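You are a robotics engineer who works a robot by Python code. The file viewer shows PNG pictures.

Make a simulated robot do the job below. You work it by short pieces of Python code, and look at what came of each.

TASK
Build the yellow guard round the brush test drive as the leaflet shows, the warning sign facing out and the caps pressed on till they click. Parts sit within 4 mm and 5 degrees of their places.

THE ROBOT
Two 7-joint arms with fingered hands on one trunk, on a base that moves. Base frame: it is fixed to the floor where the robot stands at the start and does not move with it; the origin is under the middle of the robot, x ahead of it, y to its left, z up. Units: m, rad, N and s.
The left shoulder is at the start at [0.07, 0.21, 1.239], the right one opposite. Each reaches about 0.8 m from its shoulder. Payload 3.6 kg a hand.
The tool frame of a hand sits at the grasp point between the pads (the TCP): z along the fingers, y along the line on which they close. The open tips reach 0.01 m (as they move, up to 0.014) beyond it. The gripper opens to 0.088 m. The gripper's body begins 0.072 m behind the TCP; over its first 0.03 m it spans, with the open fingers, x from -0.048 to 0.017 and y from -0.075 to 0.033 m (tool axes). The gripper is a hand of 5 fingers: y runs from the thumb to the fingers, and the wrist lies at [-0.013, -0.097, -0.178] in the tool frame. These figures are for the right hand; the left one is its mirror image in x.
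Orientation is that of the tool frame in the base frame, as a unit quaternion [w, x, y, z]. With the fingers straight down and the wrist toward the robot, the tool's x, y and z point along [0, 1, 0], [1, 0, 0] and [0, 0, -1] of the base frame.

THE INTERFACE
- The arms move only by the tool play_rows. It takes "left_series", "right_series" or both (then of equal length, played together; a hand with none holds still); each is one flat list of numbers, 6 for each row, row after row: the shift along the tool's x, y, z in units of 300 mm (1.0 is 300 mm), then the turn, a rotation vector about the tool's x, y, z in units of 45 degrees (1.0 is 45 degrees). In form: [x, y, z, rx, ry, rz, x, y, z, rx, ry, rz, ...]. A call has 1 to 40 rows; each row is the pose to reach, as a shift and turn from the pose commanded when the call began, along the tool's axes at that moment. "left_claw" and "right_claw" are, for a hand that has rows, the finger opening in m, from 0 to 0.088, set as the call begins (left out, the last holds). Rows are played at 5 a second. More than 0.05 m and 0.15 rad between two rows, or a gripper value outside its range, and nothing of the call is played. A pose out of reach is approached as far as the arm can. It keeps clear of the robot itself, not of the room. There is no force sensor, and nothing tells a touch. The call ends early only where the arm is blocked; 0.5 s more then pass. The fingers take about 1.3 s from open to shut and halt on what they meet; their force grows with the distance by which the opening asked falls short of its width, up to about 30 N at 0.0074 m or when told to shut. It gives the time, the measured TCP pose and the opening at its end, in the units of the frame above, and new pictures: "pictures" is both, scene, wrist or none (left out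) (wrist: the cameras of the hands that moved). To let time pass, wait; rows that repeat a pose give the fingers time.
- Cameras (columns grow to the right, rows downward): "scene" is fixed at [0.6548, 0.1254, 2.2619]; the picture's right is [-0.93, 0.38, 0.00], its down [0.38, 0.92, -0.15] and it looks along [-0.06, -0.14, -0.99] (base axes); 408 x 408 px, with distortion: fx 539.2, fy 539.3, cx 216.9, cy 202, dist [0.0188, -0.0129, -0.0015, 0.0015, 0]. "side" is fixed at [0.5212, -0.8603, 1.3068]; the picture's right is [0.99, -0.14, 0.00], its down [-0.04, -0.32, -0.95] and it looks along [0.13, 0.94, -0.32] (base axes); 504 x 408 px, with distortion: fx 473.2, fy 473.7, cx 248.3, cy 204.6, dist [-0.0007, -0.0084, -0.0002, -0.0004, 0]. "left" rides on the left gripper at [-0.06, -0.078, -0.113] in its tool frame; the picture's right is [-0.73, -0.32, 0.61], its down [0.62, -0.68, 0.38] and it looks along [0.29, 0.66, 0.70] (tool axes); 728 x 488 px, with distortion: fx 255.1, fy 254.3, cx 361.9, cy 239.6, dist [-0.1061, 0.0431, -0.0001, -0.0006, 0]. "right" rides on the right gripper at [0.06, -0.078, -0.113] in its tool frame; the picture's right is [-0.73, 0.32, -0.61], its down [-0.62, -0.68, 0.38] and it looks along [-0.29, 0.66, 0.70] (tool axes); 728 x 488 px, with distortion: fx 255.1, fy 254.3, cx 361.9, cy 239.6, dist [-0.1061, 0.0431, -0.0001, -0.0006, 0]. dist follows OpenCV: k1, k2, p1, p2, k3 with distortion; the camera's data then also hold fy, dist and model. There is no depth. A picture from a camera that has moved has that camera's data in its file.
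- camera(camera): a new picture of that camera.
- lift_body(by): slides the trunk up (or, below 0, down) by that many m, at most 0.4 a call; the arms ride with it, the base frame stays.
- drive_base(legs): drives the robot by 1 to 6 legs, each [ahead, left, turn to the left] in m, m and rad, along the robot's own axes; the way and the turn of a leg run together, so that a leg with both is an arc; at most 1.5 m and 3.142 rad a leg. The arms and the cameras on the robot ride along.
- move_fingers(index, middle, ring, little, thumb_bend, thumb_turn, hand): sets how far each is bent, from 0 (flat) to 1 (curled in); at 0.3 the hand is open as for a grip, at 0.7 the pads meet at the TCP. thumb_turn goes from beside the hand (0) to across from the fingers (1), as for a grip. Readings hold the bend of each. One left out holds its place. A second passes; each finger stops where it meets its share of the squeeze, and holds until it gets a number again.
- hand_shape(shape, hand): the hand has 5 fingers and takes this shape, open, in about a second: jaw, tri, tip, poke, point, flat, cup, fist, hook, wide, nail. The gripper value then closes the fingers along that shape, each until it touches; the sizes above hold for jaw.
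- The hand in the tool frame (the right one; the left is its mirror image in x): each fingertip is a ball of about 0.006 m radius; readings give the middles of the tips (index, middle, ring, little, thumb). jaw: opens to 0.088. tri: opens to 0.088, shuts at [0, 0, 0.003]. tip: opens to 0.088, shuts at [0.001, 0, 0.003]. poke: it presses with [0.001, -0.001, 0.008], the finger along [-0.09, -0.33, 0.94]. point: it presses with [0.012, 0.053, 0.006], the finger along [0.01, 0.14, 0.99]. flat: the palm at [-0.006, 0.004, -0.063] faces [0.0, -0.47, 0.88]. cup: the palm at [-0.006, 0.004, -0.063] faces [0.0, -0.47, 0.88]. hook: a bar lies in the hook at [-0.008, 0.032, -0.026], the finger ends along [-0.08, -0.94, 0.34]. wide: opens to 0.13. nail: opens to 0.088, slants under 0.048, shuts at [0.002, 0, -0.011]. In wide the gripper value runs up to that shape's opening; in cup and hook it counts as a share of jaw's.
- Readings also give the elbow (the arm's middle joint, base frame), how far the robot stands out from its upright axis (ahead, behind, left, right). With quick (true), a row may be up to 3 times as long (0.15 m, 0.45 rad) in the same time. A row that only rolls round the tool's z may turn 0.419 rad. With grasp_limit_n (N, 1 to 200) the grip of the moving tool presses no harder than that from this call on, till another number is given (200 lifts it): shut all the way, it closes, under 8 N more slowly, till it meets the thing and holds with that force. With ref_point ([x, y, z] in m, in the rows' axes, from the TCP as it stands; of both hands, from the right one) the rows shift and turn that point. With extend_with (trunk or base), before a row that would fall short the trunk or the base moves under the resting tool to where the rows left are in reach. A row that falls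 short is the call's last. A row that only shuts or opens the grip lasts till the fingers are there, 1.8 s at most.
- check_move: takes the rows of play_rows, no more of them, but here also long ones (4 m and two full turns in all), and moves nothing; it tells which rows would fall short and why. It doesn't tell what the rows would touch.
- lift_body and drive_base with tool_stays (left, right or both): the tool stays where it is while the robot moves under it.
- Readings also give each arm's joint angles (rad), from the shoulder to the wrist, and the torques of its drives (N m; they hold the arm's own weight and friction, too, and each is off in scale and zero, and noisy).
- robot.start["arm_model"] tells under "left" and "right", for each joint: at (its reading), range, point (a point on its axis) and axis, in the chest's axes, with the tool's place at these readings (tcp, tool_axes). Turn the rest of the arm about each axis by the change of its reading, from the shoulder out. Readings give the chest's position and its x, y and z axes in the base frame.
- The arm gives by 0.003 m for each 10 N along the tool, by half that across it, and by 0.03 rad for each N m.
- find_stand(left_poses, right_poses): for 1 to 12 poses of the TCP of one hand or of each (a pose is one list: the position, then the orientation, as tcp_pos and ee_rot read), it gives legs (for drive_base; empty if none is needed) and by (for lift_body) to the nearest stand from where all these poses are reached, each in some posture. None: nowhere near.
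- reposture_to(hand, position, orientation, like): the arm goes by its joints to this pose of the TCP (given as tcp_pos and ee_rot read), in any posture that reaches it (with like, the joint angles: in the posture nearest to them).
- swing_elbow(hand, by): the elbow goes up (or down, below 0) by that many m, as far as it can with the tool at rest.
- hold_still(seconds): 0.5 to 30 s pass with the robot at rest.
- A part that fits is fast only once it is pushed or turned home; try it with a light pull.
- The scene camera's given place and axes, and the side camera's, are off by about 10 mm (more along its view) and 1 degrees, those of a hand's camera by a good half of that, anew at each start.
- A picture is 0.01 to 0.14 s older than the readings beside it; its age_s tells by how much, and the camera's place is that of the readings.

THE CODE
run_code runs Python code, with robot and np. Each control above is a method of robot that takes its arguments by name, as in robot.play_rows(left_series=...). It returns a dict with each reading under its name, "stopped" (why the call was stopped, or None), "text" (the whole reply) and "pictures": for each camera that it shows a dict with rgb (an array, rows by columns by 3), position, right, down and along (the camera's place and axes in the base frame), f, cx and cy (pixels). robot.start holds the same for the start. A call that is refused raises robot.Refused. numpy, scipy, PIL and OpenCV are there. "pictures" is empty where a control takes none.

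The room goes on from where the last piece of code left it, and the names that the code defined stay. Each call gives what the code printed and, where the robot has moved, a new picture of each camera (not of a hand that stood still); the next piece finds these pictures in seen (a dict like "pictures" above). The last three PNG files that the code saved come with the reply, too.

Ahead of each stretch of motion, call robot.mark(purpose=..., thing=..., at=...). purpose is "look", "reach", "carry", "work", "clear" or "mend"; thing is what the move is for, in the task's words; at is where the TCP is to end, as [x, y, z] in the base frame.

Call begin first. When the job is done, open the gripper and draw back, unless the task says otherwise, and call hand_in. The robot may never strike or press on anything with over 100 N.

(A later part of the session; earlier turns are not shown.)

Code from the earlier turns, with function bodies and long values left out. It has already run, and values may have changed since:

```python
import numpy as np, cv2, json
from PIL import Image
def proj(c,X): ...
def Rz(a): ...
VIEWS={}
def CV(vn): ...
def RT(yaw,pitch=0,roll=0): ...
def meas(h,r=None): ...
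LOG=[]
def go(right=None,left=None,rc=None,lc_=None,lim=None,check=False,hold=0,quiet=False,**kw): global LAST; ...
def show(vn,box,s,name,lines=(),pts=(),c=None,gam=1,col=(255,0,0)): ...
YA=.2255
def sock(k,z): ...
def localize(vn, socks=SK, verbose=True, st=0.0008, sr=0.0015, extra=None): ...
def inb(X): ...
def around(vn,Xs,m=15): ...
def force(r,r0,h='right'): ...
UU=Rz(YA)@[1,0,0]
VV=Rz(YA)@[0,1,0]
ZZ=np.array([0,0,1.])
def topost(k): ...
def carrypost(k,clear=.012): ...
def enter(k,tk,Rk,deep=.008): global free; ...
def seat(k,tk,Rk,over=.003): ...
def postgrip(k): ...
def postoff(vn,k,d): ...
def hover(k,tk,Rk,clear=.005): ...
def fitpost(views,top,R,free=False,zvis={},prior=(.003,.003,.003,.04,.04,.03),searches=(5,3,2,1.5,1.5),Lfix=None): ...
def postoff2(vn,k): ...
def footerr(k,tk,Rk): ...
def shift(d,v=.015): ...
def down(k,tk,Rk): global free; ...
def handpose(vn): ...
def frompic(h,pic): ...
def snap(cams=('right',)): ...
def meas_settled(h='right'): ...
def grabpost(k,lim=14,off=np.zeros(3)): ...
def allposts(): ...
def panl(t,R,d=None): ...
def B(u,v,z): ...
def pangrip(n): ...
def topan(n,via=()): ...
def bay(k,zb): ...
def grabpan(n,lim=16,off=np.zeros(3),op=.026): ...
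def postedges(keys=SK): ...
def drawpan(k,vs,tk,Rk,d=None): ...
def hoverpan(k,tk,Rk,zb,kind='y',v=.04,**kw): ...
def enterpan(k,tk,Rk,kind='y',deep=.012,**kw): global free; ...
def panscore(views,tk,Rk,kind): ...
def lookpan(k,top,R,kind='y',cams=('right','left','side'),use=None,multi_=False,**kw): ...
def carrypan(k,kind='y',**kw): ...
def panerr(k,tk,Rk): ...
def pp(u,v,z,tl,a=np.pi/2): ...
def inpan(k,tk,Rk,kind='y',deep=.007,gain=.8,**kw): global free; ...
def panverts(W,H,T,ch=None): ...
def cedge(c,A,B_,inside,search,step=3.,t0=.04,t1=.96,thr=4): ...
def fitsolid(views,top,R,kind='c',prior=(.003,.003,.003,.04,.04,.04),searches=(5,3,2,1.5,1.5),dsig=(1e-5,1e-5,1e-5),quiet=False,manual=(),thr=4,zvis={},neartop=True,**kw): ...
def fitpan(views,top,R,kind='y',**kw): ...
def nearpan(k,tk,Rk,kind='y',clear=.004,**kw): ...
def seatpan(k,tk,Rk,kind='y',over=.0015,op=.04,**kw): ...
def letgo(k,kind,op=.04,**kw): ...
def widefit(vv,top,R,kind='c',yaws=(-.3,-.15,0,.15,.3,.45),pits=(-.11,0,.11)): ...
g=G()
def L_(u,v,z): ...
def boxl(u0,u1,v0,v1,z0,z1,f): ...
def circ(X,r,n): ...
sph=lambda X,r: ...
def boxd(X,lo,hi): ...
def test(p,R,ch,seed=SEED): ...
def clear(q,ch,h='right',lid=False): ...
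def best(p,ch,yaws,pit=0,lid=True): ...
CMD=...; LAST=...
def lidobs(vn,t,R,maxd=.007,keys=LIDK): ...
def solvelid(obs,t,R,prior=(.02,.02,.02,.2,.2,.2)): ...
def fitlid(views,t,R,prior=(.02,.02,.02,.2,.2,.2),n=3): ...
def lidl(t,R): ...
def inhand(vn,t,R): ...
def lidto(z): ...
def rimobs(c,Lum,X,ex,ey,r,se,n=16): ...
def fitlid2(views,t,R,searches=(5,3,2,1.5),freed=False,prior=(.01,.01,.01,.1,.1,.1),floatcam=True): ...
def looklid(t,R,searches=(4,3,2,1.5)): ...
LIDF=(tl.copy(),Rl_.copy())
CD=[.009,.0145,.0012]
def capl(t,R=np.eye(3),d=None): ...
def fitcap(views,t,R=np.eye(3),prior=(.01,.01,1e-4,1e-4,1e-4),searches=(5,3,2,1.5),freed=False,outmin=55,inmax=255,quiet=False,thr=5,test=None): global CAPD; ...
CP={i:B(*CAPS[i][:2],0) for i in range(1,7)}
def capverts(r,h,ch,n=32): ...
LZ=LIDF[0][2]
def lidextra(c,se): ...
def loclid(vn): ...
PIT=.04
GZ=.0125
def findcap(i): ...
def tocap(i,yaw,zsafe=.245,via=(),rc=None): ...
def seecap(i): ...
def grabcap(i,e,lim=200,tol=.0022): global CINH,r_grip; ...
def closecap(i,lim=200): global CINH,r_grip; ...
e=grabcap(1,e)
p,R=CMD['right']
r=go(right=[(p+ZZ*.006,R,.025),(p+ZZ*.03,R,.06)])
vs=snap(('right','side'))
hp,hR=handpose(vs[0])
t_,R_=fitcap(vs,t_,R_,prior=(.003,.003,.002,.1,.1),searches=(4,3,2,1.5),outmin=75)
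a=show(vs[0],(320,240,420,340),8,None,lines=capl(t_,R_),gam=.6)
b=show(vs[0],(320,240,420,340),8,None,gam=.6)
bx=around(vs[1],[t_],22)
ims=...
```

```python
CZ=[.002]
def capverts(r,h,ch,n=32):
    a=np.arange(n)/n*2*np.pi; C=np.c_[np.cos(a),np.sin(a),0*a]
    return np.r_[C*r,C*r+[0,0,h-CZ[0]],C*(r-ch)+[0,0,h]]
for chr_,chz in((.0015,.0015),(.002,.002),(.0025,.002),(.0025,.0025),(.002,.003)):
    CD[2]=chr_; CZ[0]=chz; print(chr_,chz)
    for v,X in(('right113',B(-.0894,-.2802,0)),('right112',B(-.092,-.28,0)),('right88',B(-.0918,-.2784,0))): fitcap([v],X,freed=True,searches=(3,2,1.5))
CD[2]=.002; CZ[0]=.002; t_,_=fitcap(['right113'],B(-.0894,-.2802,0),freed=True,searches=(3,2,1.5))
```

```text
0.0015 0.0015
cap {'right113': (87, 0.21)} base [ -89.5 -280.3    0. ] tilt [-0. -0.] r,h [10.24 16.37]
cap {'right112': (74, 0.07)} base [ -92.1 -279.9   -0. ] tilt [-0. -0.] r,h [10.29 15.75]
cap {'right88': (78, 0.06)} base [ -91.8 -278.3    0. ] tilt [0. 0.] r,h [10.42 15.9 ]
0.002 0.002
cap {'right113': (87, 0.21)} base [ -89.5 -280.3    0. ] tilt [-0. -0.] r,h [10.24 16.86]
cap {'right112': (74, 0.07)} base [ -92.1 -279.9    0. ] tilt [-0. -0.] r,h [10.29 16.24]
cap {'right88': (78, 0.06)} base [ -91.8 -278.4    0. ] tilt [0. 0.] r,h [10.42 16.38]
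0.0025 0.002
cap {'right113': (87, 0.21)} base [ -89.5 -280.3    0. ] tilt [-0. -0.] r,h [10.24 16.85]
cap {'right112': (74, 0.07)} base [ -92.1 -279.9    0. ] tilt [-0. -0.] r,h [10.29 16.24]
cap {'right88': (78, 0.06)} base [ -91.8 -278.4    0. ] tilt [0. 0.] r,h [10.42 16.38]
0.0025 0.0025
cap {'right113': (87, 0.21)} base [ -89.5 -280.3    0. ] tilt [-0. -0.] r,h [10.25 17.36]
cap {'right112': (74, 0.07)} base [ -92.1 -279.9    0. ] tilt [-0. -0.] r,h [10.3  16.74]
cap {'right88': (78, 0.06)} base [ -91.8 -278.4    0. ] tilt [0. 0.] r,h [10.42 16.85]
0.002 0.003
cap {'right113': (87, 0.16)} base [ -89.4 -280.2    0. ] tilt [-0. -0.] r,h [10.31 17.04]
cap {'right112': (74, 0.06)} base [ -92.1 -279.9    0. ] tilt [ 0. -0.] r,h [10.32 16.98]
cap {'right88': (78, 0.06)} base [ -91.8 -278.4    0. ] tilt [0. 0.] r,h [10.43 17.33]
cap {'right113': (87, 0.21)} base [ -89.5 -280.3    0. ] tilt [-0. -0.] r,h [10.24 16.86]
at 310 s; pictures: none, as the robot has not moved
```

```python
CD[:]=[.01025,.0166,.002]; CZ[0]=.002
hp,hR=handpose('right115'); t_,_=fitcap(['right115'],hp+hR@np.array([0,-.0005,.0141]),prior=(.003,.003,.0001,1e-4,1e-4),searches=(4,3,2,1.5),outmin=75)
CINH=(hR.T@(t_-hp),hR.T); print(CINH[0])
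def drawcap(vs,k,t_,R_):
    L=capl(t_,R_); S=[[sock(k,LZ),sock(k,LZ+.014)],[sock(k,LZ)+.0045*np.array([np.cos(a),np.sin(a),0]) for a in np.linspace(0,2*np.pi,17)]]; X=[t_+ZZ*.016,sock(k,LZ)]; rows_=[[],[]]
    for v in vs:
        u=proj(CV(v),X).mean(0); h=36 if v[0]=='r' else 26 if v[0]=='l' else 17; s=int(520/(2*h)); bx=(int(u[0])-h,int(u[1])-h,int(u[0])+h,int(u[1])+h)
        for j,ln in enumerate((L+S,[])): rows_[j].append(cv2.resize(show(v,bx,s,None,lines=ln,gam=.7),(500,500)))
    Image.fromarray(np.vstack([np.hstack(r_) for r_ in rows_])).save('a.png')
def lookcap(k,zs=.0004,tilt=.03,use='r',inh=True,t0=None):
    vs=snap(('right','left','side')); loclid(vs[0]); loclid(vs[1]); hp,hR=handpose(vs[0]); t0=hp+hR@CINH[0] if t0 is None else t0
    t_,R_=fitcap([v for v in vs if v[0] in use],t0,hR@CINH[1] if inh else np.eye(3),prior=(.002,.002,zs,tilt,tilt),searches=(4,3,2,1.5),outmin=75)
    e=t_-sock(k,LZ); print('cap base - stud foot mm',np.round(Rz(-YA)@e*1e3,1),'in hand',np.round(hR.T@(t_-hp)*1e3,1),'hand height over lid',round((hp[2]-LZ)*1e3,1))
    drawcap(vs,k,t_,R_); return t_,R_,vs
def carrycap(k,yaw,zsafe=.215,via=()):
    p0,R_=CMD['right']; Rn=RT(YA+yaw,PIT); pt=sock(k,LZ+.019)-Rn@CINH[0]; zs=g['tz']+zsafe
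    w=[(p0+ZZ*.006,R_,.03),(np.r_[p0[:2],zs+.01],R_,.18,.06)]+list(via)+[(np.r_[pt[:2],zs+.005],Rn,.2,.015),(pt,Rn,.05)]
    if p0[2]>g['tz']+.03: w=w[1:]
    r=go(right=w+[(pt-ZZ*.03,Rn,.05)],check=True)
    if 'every row is in reach' not in r['text']: return
    robot.mark(purpose='carry',thing='cap',at=(pt-ZZ*.019).tolist())
    r=go(right=w); print(r['right_fingertips']); return lookcap(k)
out=carrycap('nr',1.5)
if out: tc,Rc_,vs=out
```

```text
cap {'right115': (51, 0.34)} base [ -87.9 -277.9   29.2] tilt [-0. -0.] r,h [10.25 16.6 ]
[-0.0012  0.0007  0.0141]
15 rows every row is in reach
right fingertips at the last pose, as now bent (base frame): [[0.478, -0.02, 1.019], [0.496, -0.018, 1.02], [0.511, -0.032, 1.078], [0.521, -0.032, 1.083], [0.491, -0.041, 1.021]]
right pos [ 0.4892 -0.0286  1.0531] err mm [-0.3  0.   1.1] rot err mrad [ 0.2 -1.1 -0.6] gap 0.0087 q [1.775, 1.068, -1.852, 2.248, 1.901, -0.803, -0.513] tq [8.89, -1.26, 4.41, 0.25, 0.22, 0.44, 0.1]
t 313.1 stopped None chest [0.1032, 0.0062, 1.2414]
[[0.0084, 0.0105, 0.0034], [-0.0069, 0.0103, 0.0031], [-0.0213, -0.0038, -0.055], [-0.0312, -0.0049, -0.0592], [0.0012, -0.0127, 0.0023]]
views ['right116', 'left116', 'side116']
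right116 edges 0 other 211 med px 0.33 corr [-0.2 -2.6  2.4  1.3  0.3  1.3]
left116 edges 0 other 253 med px 0.11 corr [-0.5  0.2  0.3  0.8  0.9  0.1]
cap {'right116': (45, 0.14)} base [ -62.  -118.5  187.4] tilt [-17. -24.] r,h [10.25 16.6 ]
cap base - stud foot mm [-2.   1.5 20.1] in hand [-1.8  0.9 13.8] hand height over lid 33.9
at 313 s; pictures: scene, right, side, a.png
```

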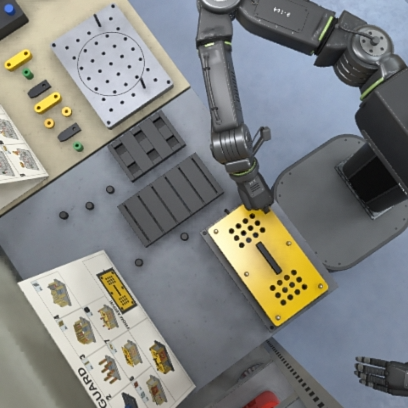

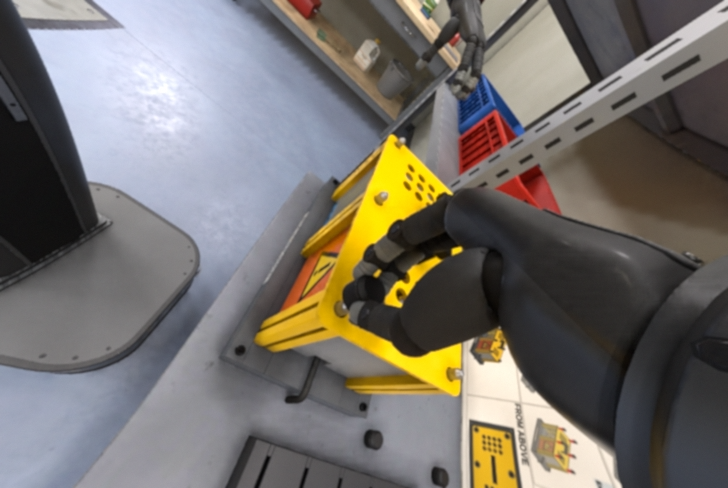

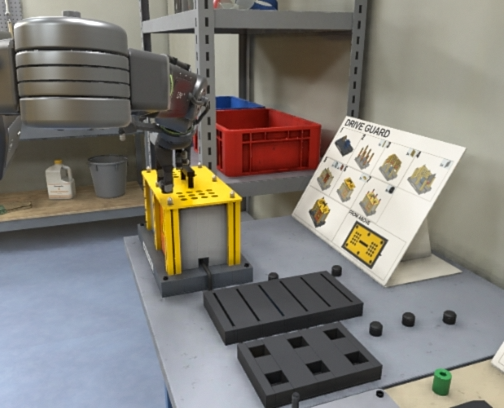

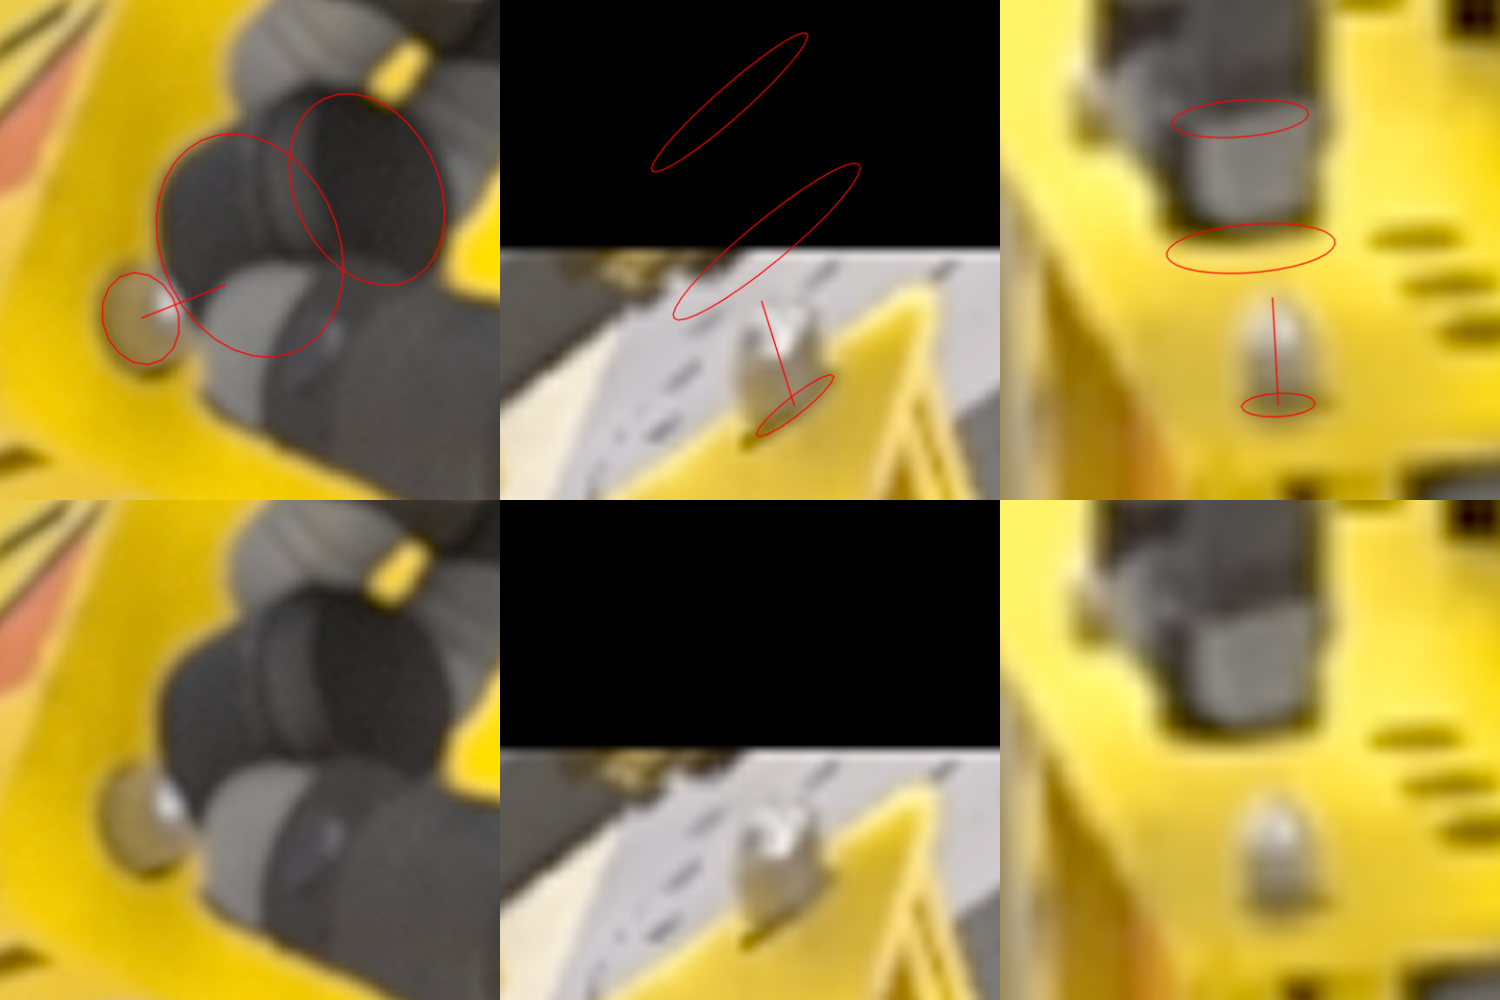

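```python
hp,hR=handpose(vs[0]); print('reading',np.round((VIEWS[vs[0]]['p']-sock('nr',LZ))@Rz(YA)*1e3,1),'localized',np.round((hp-sock('nr',LZ))@Rz(YA)*1e3,1))
t_,R_=fitcap([vs[0],vs[2]],tc+ZZ*.004-VV*.002-UU*.002,np.eye(3),prior=(.004,.004,.004,.05,.05),searches=(3,2,1.5),outmin=75)
print('cap-stud',np.round(Rz(-YA)@(t_-sock('nr',LZ))*1e3,1),'in hand',np.round(hR.T@(t_-hp)*1e3,1)); drawcap(vs,'nr',t_,R_)
def sphl(X,r,c): return circ(X,r,X-c['position'])
ims=[]
for v,rr,hv in(('side113',LOG[-4],'right113'),('side114',LOG[-3],'right114'),('side115',LOG[-2],'right115'),('side116',LOG[-1],'right116')):
    hp_,hR_=handpose(hv); T=hp_+np.array(rr['right_fingertips'])@hR_.T; c=CV(v); u=proj(c,hp_)[0].astype(int); bx=(u[0]-16,u[1]-16,u[0]+16,u[1]+16)
    ims.append(np.vstack([show(v,bx,13,None,lines=[sphl(T[j],.006,c) for j in(0,1,4)],gam=.6),show(v,bx,13,None,gam=.6)]))
Image.fromarray(np.hstack(ims)).save('b.png')
```

```text
reading [-3.  -3.2 34.5] localized [-4.   0.3 33.9]
cap {'right116': (50, 0.13), 'side116': (21, 0.25)} base [ -63.8 -121.   190.8] tilt [-63.  -5.] r,h [10.25 16.6 ]
cap-stud [-3.8 -1.  23.5] in hand [-0.2 -1.7 10.3]
at 313 s; pictures: a.png, b.png
```

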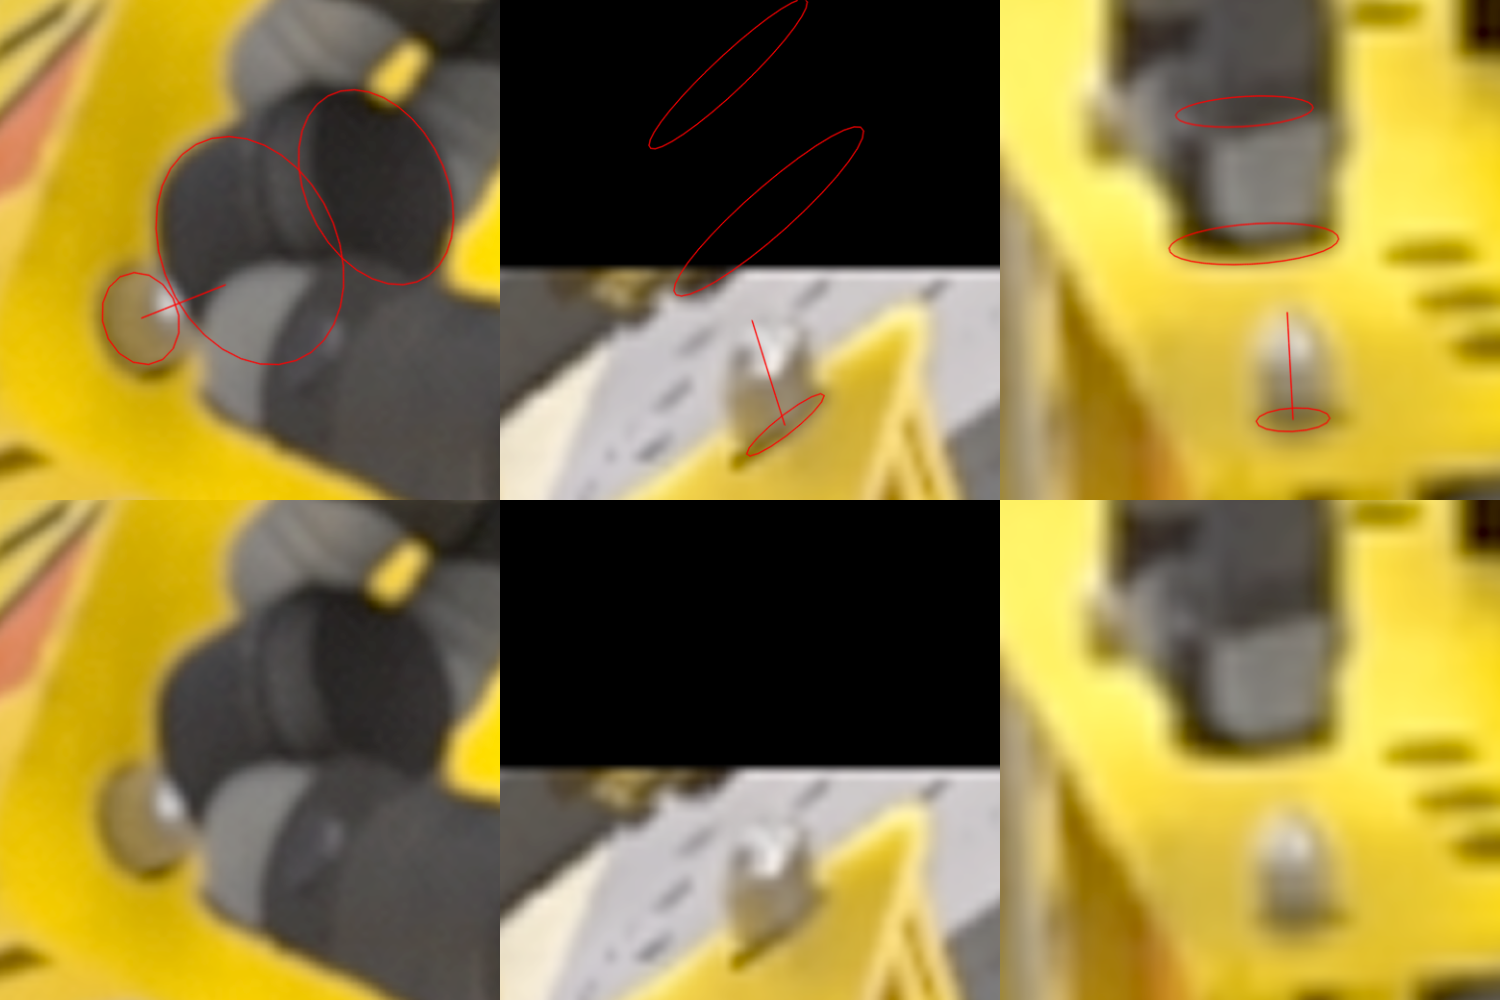

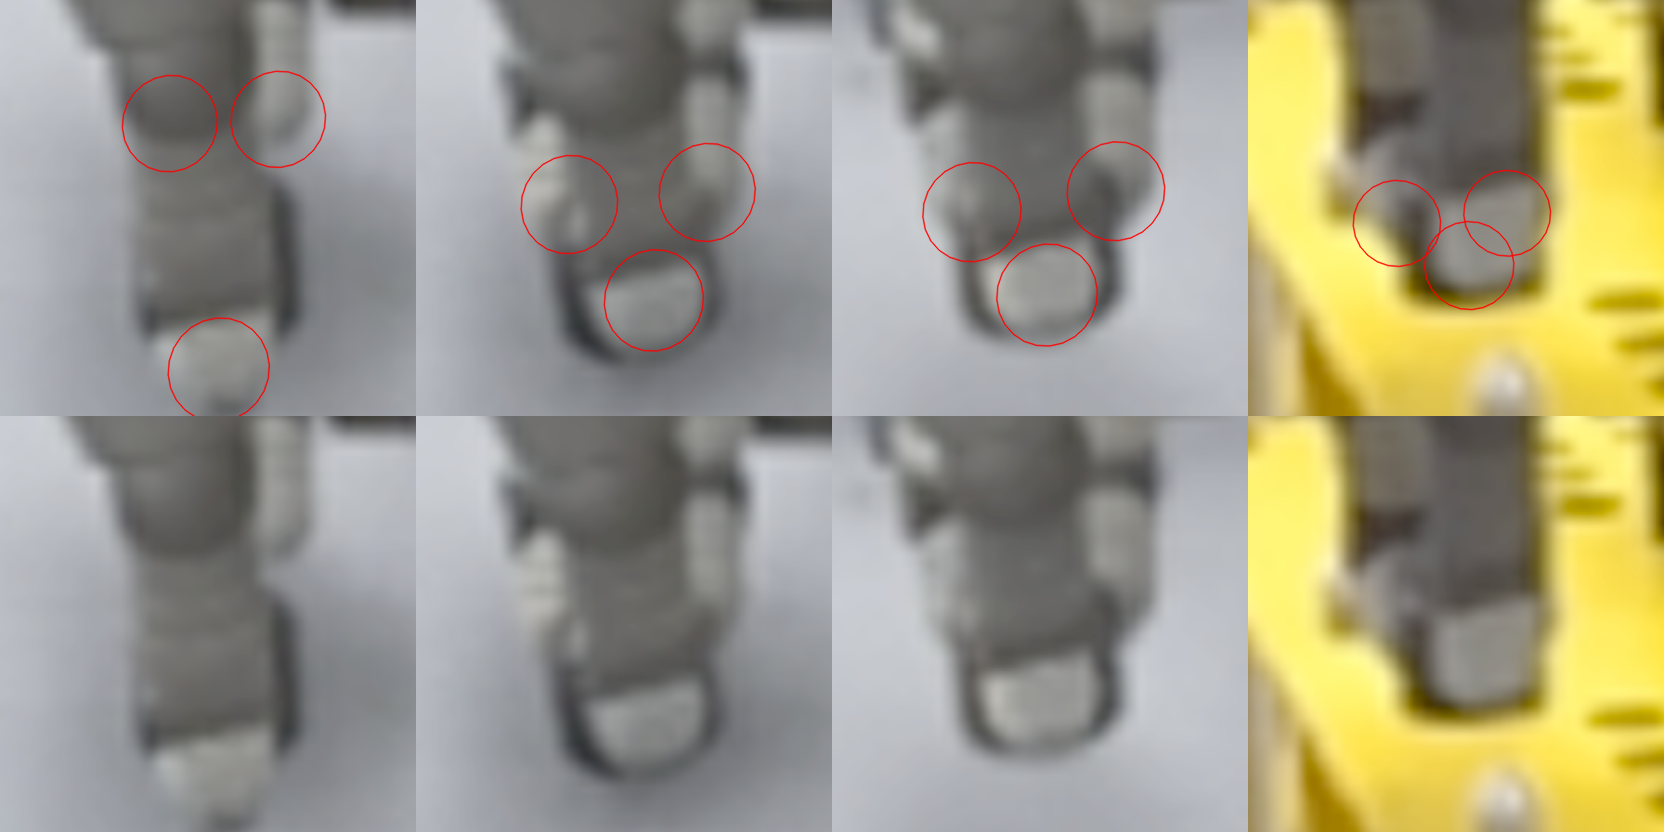

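```python
CINH=(np.array([-.0003,-.0014,.0107]),hR.T)
r=shift(UU*.0036+VV*.0008-ZZ*.008,.015); print(r['right_fingertips'])
tc,Rc_,vs=lookcap('nr',zs=.002,use='rls')
```

```text
right pos [ 0.492  -0.0274  1.0464] err mm [-0.8 -0.4  2.4] rot err mrad [ 0.4 -3.1 -0.6] gap 0.0087 q [1.756, 1.056, -1.859, 2.232, 1.887, -0.791, -0.522] tq [9.08, -0.64, 4.65, 0.03, 0.33, 0.39, 0.1]
t 314.4 stopped None chest [0.1032, 0.0062, 1.2414]
[[0.0084, 0.0105, 0.0034], [-0.0069, 0.0103, 0.0031], [-0.0213, -0.0038, -0.055], [-0.0312, -0.0049, -0.0592], [0.0012, -0.0127, 0.0023]]
views ['right117', 'left117', 'side117']
right117 edges 0 other 211 med px 0.37 corr [-1.7 -2.8  2.  -0.8  0.5  2.3]
left117 edges 0 other 251 med px 0.10 corr [-0.4  0.2  0.2  0.3  0.7 -0. ]
cap {'right117': (48, 0.14), 'side117': (18, 0.28)} base [ -60.3 -120.1  183.9] tilt [-19. -26.] r,h [10.25 16.6 ]
cap base - stud foot mm [-0.3 -0.1 16.6] in hand [-0.1 -1.7  9.9] hand height over lid 26.5
at 314 s; pictures: scene, right, side, a.png
```

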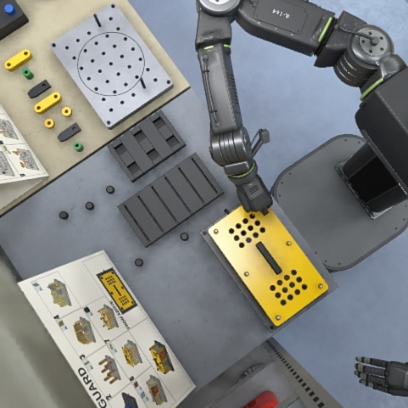

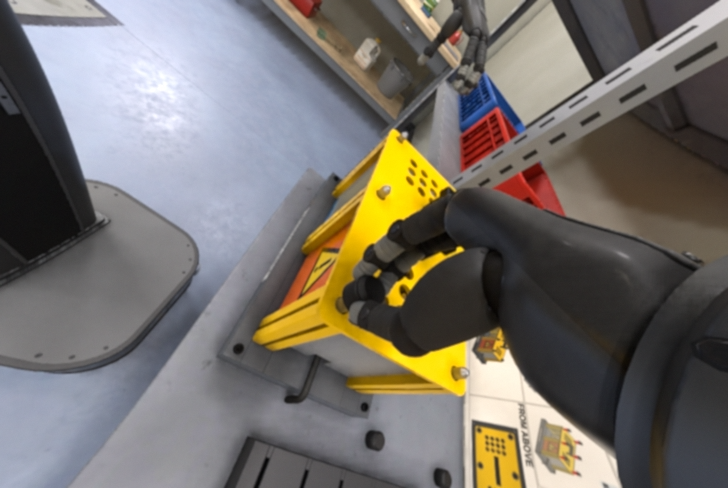

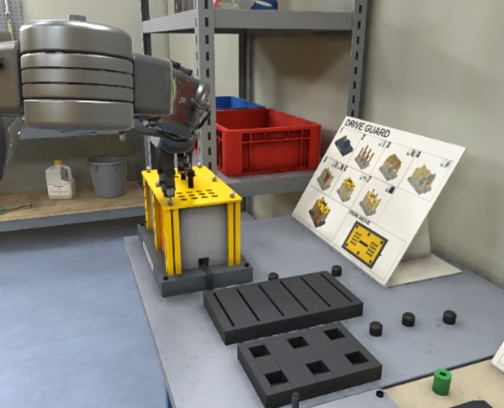

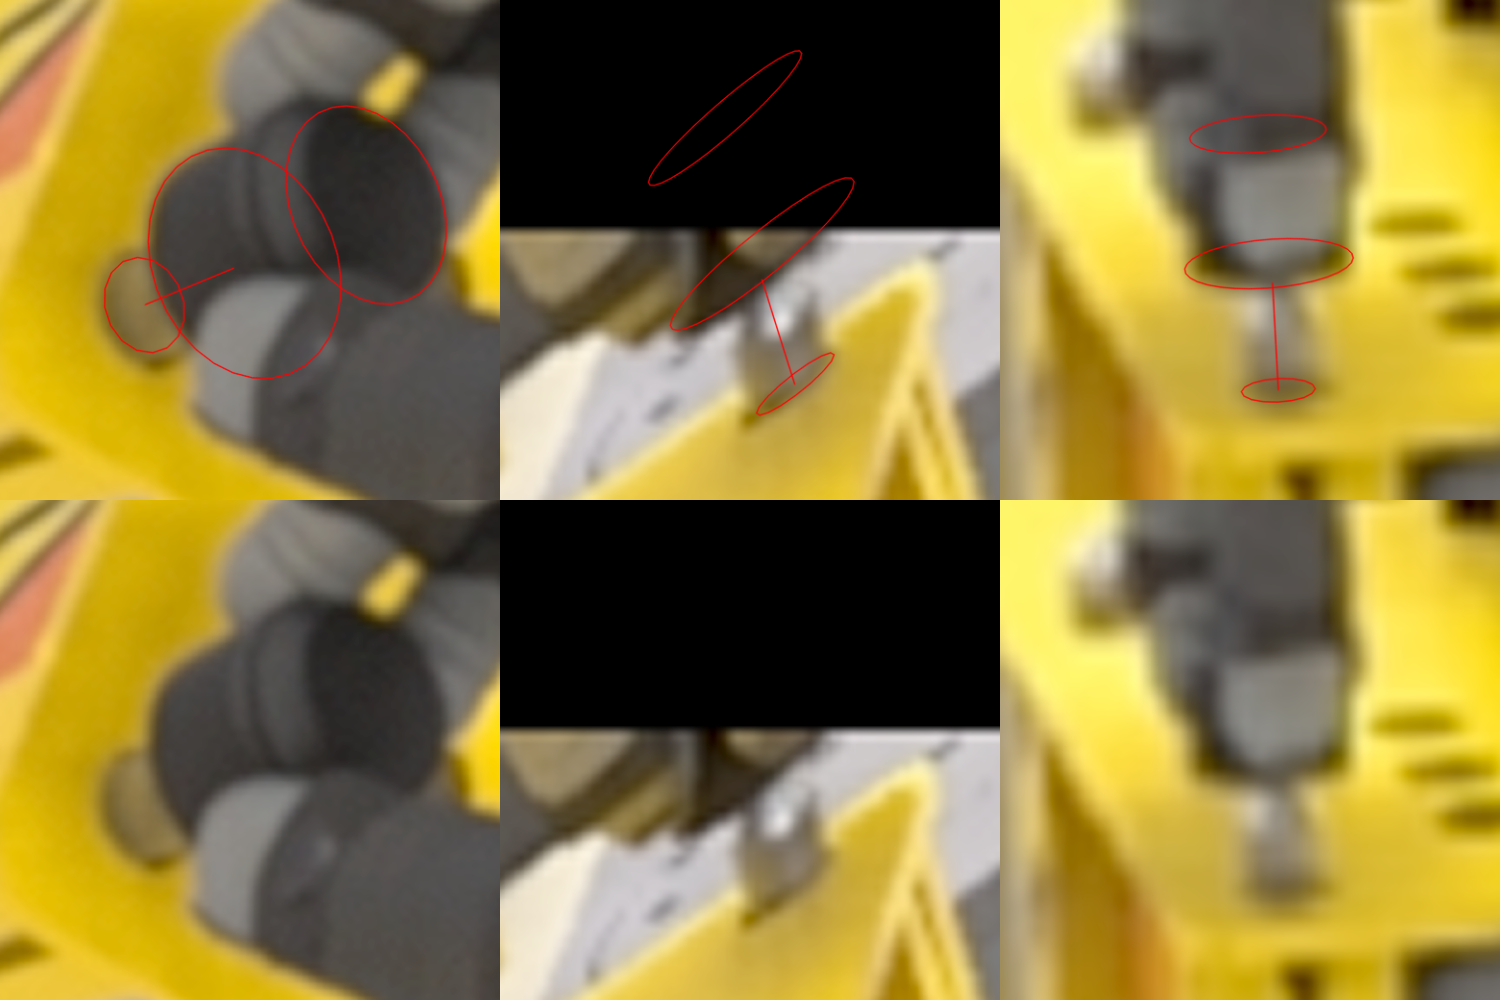

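```python
free=LAST; p,R=CMD['right']; robot.mark(purpose='work',thing='cap',at=(p-ZZ*.018).tolist())
hp,hR=handpose(vs[0]); CINH=(hR.T@(tc-hp),hR.T)
r=go(right=[(p-ZZ*.0185+UU*.0003,R,.015)]); print(r['right_fingertips'],'force',force(r,free))
tc,Rc_,vs=lookcap('nr',zs=.002,use='rls')
```

```text
right pos [ 0.493  -0.0259  1.031 ] err mm [-0.1  1.1  5.5] rot err mrad [ 2.2 -0.9 -0.6] gap 0.0088 q [1.717, 1.052, -1.873, 2.225, 1.85, -0.759, -0.531] tq [5.48, -1.23, 1.81, 0.27, -0.12, -0.57, 0.05]
t 316.1 stopped None chest [0.101, 0.0057, 1.2422]
[[0.0091, 0.0094, 0.0028], [-0.0069, 0.0103, 0.0031], [-0.0213, -0.0038, -0.055], [-0.0312, -0.0049, -0.0592], [0.0014, -0.0131, 0.0018]] force [ -0.7   0.3 -10. ]
views ['right118', 'left118', 'side118']
right118 edges 0 other 193 med px 0.35 corr [-0.5 -2.2  1.5 -0.2  0.5 -0.7]
left118 edges 0 other 242 med px 0.11 corr [ 0.7 -0.8  0.4 -0.6  0.3 -0.8]
cap {'right118': (53, 0.14), 'side118': (18, 0.6)} base [ -59.3 -118.8  167.5] tilt [ -1. -31.] r,h [10.25 16.6 ]
cap base - stud foot mm [0.7 1.2 0.2] in hand [-0.6 -1.3 10.6] hand height over lid 10.8
at 316 s; pictures: scene, right, side, a.png
```

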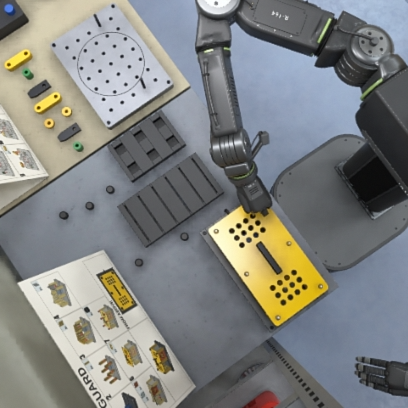

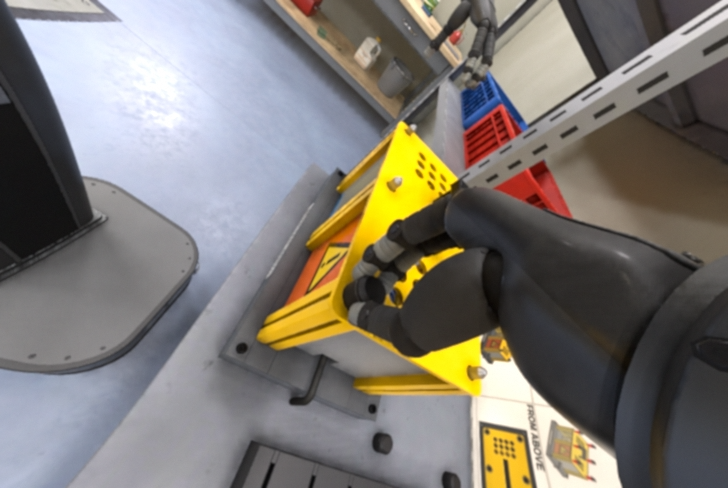

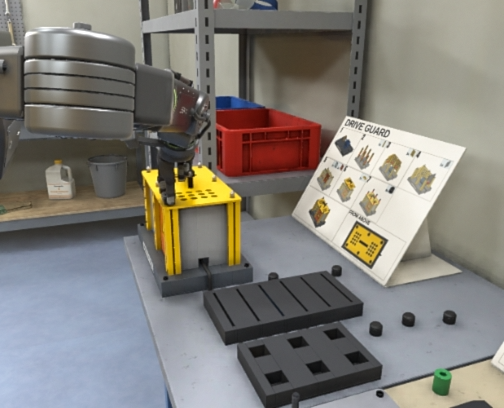

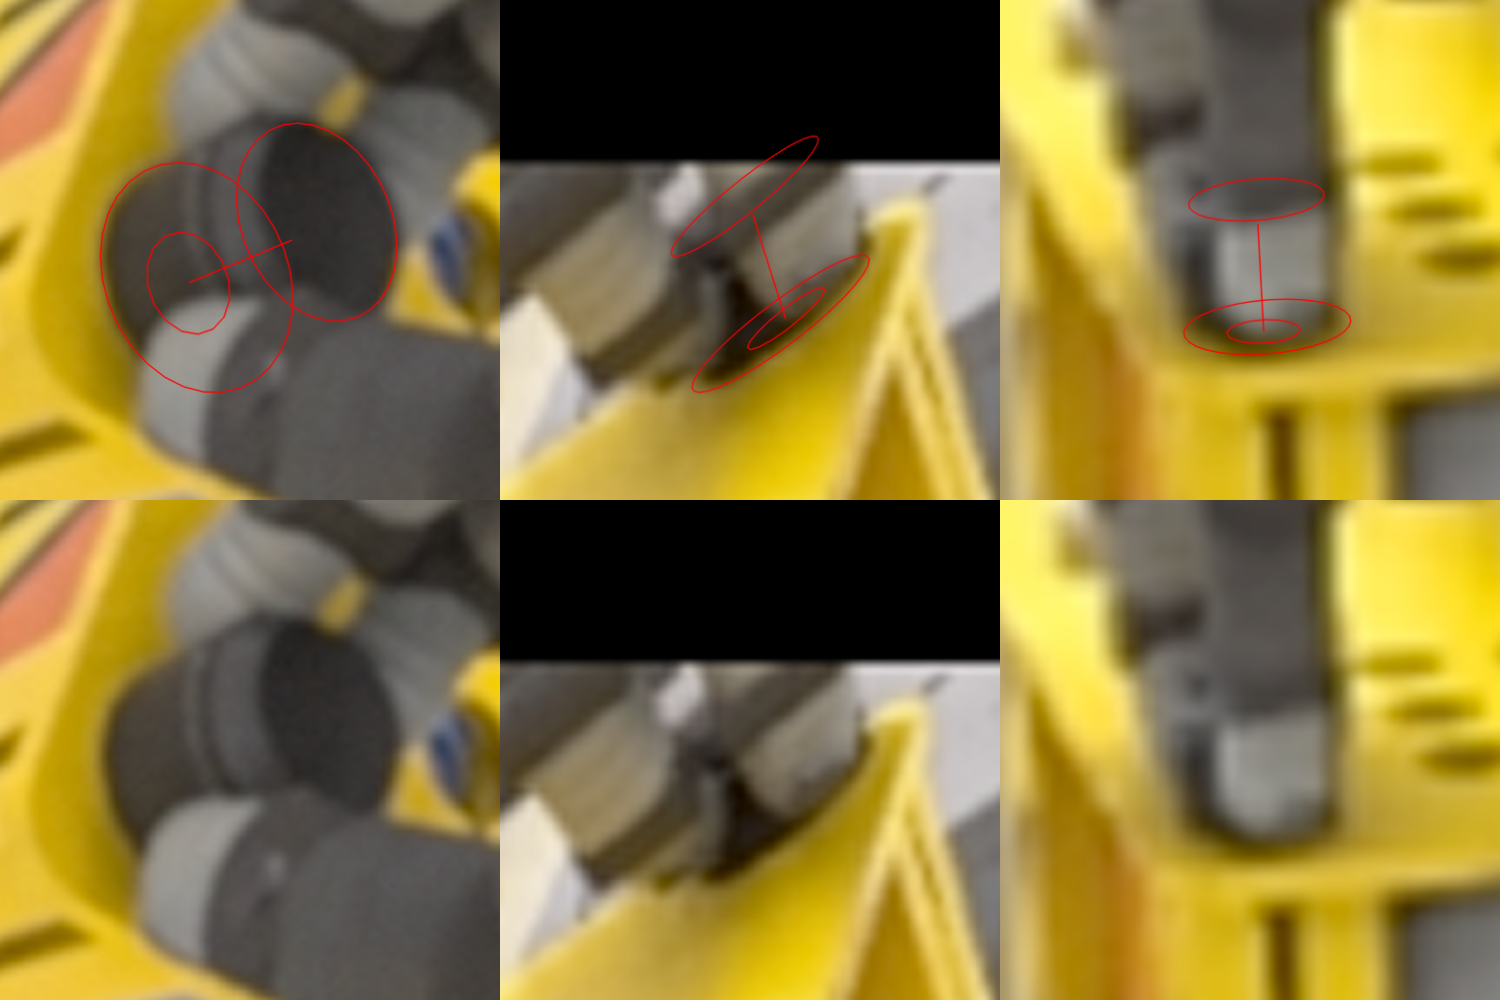

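```python
p,R=CMD['right']; z1=meas('right')[0][2]
r=go(right=[(p-ZZ*.005,R,.012)]); print(r['right_fingertips'],'force',force(r,free))
tc,Rc_,vs=lookcap('nr',zs=.002,use='rls'); os_=__import__('shutil').copy('a.png','b.png')
# light pull: the commanded height goes 3 mm above the height where the cap touched down
r=go(right=[(p+ZZ*.0065,R,.015)]); print(r['right_fingertips'],'force',force(r,free))
tc,Rc_,vs=lookcap('nr',zs=.002,use='rls')
```

```text
right pos [ 0.4926 -0.0267  1.0298] err mm [-0.5  0.3  9.3] rot err mrad [ 6.6 -6.5 -2.7] gap 0.0096 q [1.712, 1.052, -1.873, 2.225, 1.847, -0.756, -0.532] tq [2.95, -1.0, -0.53, 0.39, -0.51, -1.29, 0.02]
t 317.0 stopped None chest [0.1012, 0.006, 1.2419]
[[0.0074, 0.0101, 0.0033], [-0.0068, 0.0097, 0.0021], [-0.0213, -0.0038, -0.055], [-0.0312, -0.0049, -0.0592], [0.0007, -0.0131, 0.0023]] force [ -1.1  -0.1 -17.4]
views ['right119', 'left119', 'side119']
right119 edges 0 other 184 med px 0.26 corr [-0.4 -1.6  2.3  0.7  0.1 -0.7]
left119 edges 0 other 240 med px 0.11 corr [ 0.7 -1.   0.6 -0.8  0.3 -0.7]
cap {'right119': (49, 0.12), 'left119': (34, 0.16), 'side119': (18, 0.61)} base [ -59.6 -119.2  167.8] tilt [ -8. -38.] r,h [10.25 16.6 ]
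cap base - stud foot mm [0.4 0.8 0.5] in hand [-0.7 -1.8  9.4] hand height over lid 10.0
right pos [ 0.4939 -0.0271  1.0316] err mm [ 0.8 -0.1 -0.4] rot err mrad [ 0.2 -1.  -2.6] gap 0.0088 q [1.717, 1.054, -1.864, 2.229, 1.85, -0.768, -0.524] tq [10.97, -0.46, 5.58, 0.69, 0.43, 0.61, 0.15]
t 318.4 stopped None chest [0.1026, 0.0059, 1.2412]
[[0.0089, 0.0105, 0.0041], [-0.0073, 0.0106, 0.0034], [-0.0213, -0.0038, -0.055], [-0.0312, -0.0049, -0.0592], [0.0005, -0.0115, 0.0004]] force [-0.7 -0.7  4.4]
views ['right120', 'left120', 'side120']
right120 edges 0 other 187 med px 0.26 corr [-1.5 -1.4  1.5  1.1  0.8  1.2]
left120 edges 0 other 249 med px 0.11 corr [-0.8 -1.3  1.4 -1.9  0.4  4.5]
cap {'right120': (44, 0.08), 'side120': (19, 0.49)} base [ -59.3 -118.8  167.5] tilt [ -6. -27.] r,h [10.25 16.6 ]
cap base - stud foot mm [0.7 1.2 0.2] in hand [-1.2 -0.1 11.4] hand height over lid 11.6
at 318 s; pictures: scene, side, b.png, a.png
```

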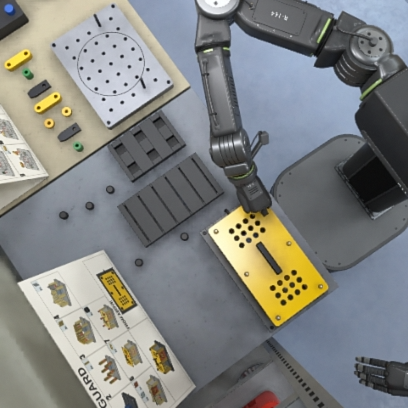

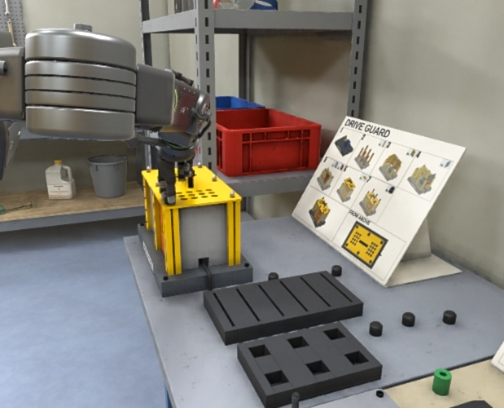

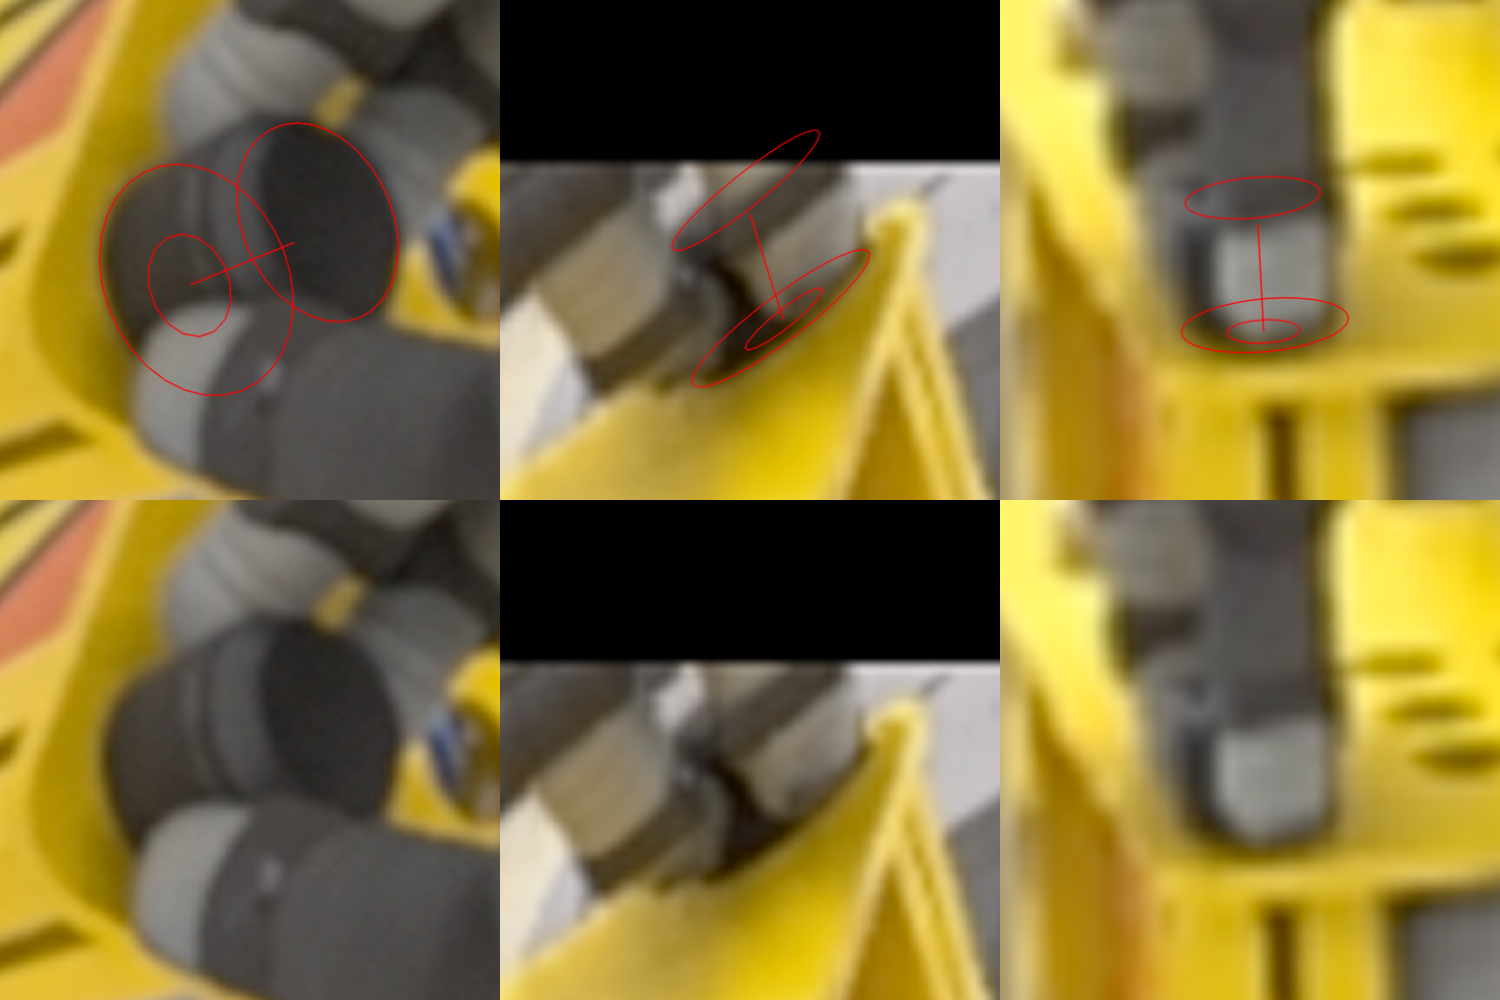

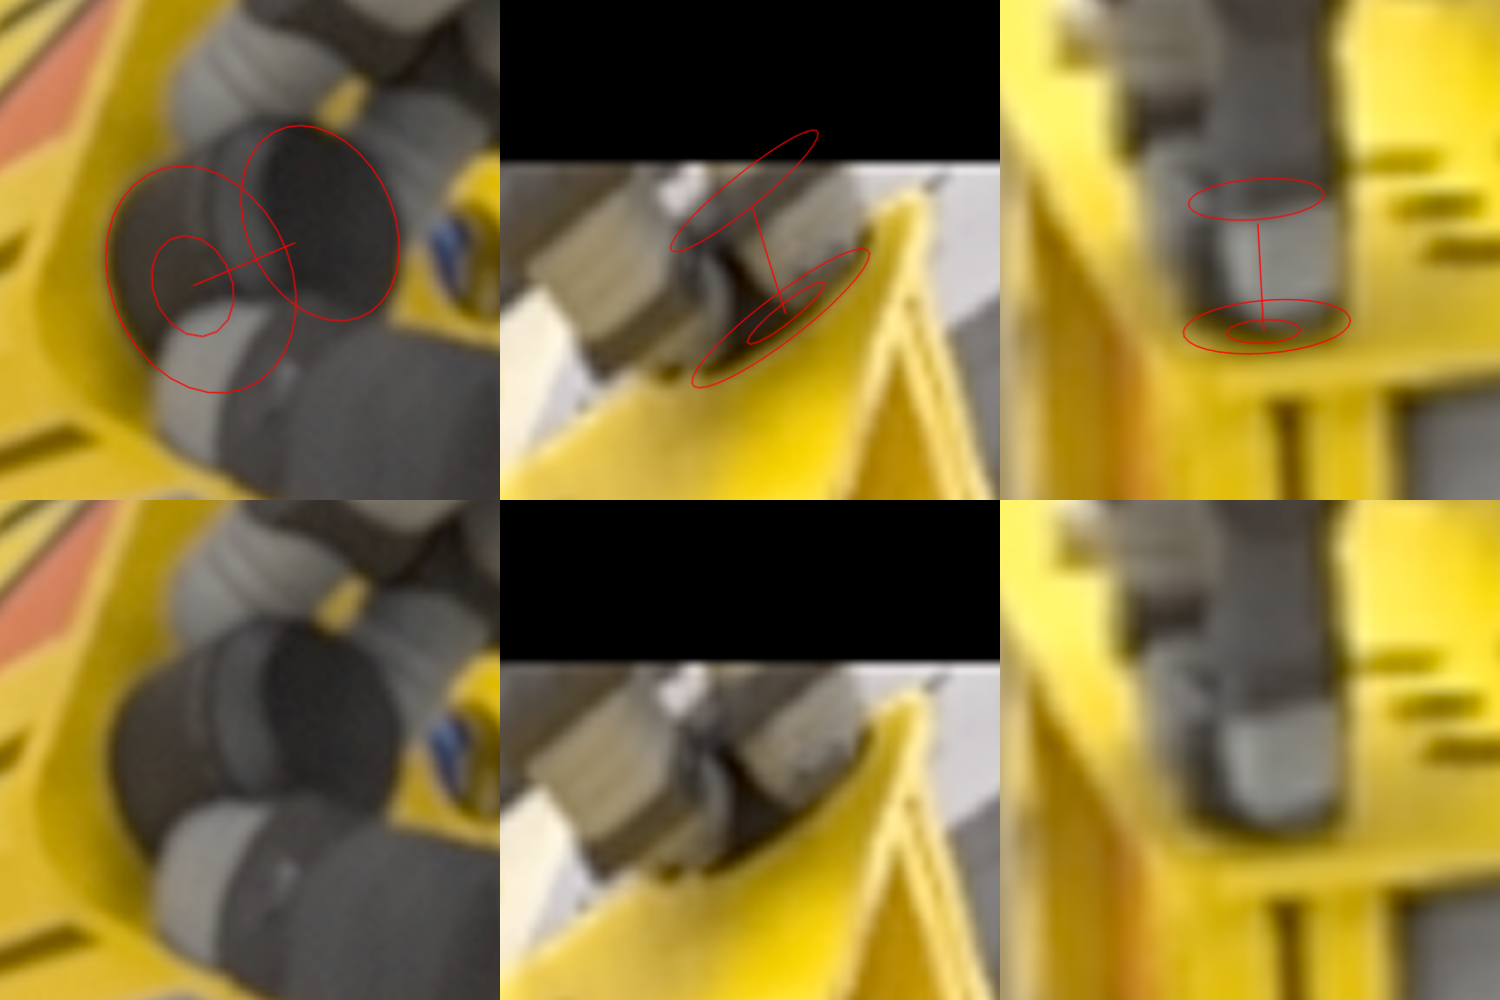

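```python
def seated(k,vs=None):
    vs=vs or snap(('right','left','side','scene')); localize(vs[1],socks=[],extra=postedges()); fitlid2(vs,*LIDF,searches=(3,2,1.5)); loclid(vs[0]); loclid(vs[1])
    t_,R_=fitcap(vs[:3],sock(k,LZ),prior=(.002,.002,.002,.03,.03),searches=(3,2,1.5),outmin=75); print('cap base - stud foot mm',np.round(Rz(-YA)@(t_-sock(k,LZ))*1e3,1)); drawcap(vs[:3],k,t_,R_); return vs
r=go(right=[(p+ZZ*.002,R,.015)]); print('force',force(r,free))
robot.mark(purpose='clear',thing='cap',at=(p+ZZ*.05).tolist())
r=go(right=[(p+ZZ*.002,R,.015)],rc=.04)
vs=seated('nr')
```

```text
right pos [ 0.4935 -0.0279  1.0314] err mm [ 0.4 -0.9  3.9] rot err mrad [ 2.3 -2.8 -4.6] gap 0.0089 q [1.71, 1.056, -1.864, 2.225, 1.85, -0.764, -0.532] tq [7.69, -1.14, 3.55, -0.19, -0.05, -0.02, 0.04]
t 319.2 stopped None chest [0.1029, 0.0057, 1.2414]
force [ 0.6 -0.  -4.7]
right pos [ 0.4926 -0.0268  1.0271] err mm [-0.5  0.2 -0.4] rot err mrad [-1.6 -3.2 -2.6] gap 0.0407 q [1.709, 1.052, -1.868, 2.224, 1.845, -0.764, -0.531] tq [9.41, -0.75, 4.56, 0.44, 0.29, 0.4, 0.11]
t 321.1 stopped None chest [0.1034, 0.0058, 1.2413]
views ['right121', 'left121', 'side121', 'scene121']
left121 edges 0 other 44 med px 0.18 corr [-0.5  0.3  0.3 -0.3 -1.1  0.5]
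lid {'right121': (220, 0.32), 'left121': (276, 0.13), 'side121': (86, 0.17), 'scene121': (501, 0.17)} cam [ 1.5 -0.7  0.2  0.2 -0.9 -1.9] dims [  5.75   6.55  75.   135.  ]
 centre [  0.5   0.1 167.4] tilt (U,V,z) mrad [ 1.2 -0.1  2.4] holes-studs mm {'nr': (0.8, -0.0, 3.9), 'nl': (0.2, -0.1, 4.2), 'fr': (0.9, 0.3, 3.9), 'fl': (0.2, 0.2, 4.2)}
right121 edges 0 other 191 med px 0.25 corr [-1.4 -2.9  1.6 -1.3  0.   1.7]
left121 edges 0 other 242 med px 0.10 corr [-1.  -0.3  1.2 -0.5  0.6  1.9]
cap {'right121': (84, 0.14), 'side121': (11, 0.5)} base [ -60.2 -120.3  168.5] tilt [-7. -3.] r,h [10.25 16.6 ]
cap base - stud foot mm [-0.2 -0.3  1.2]
at 321 s; pictures: scene, right, side, a.png
```

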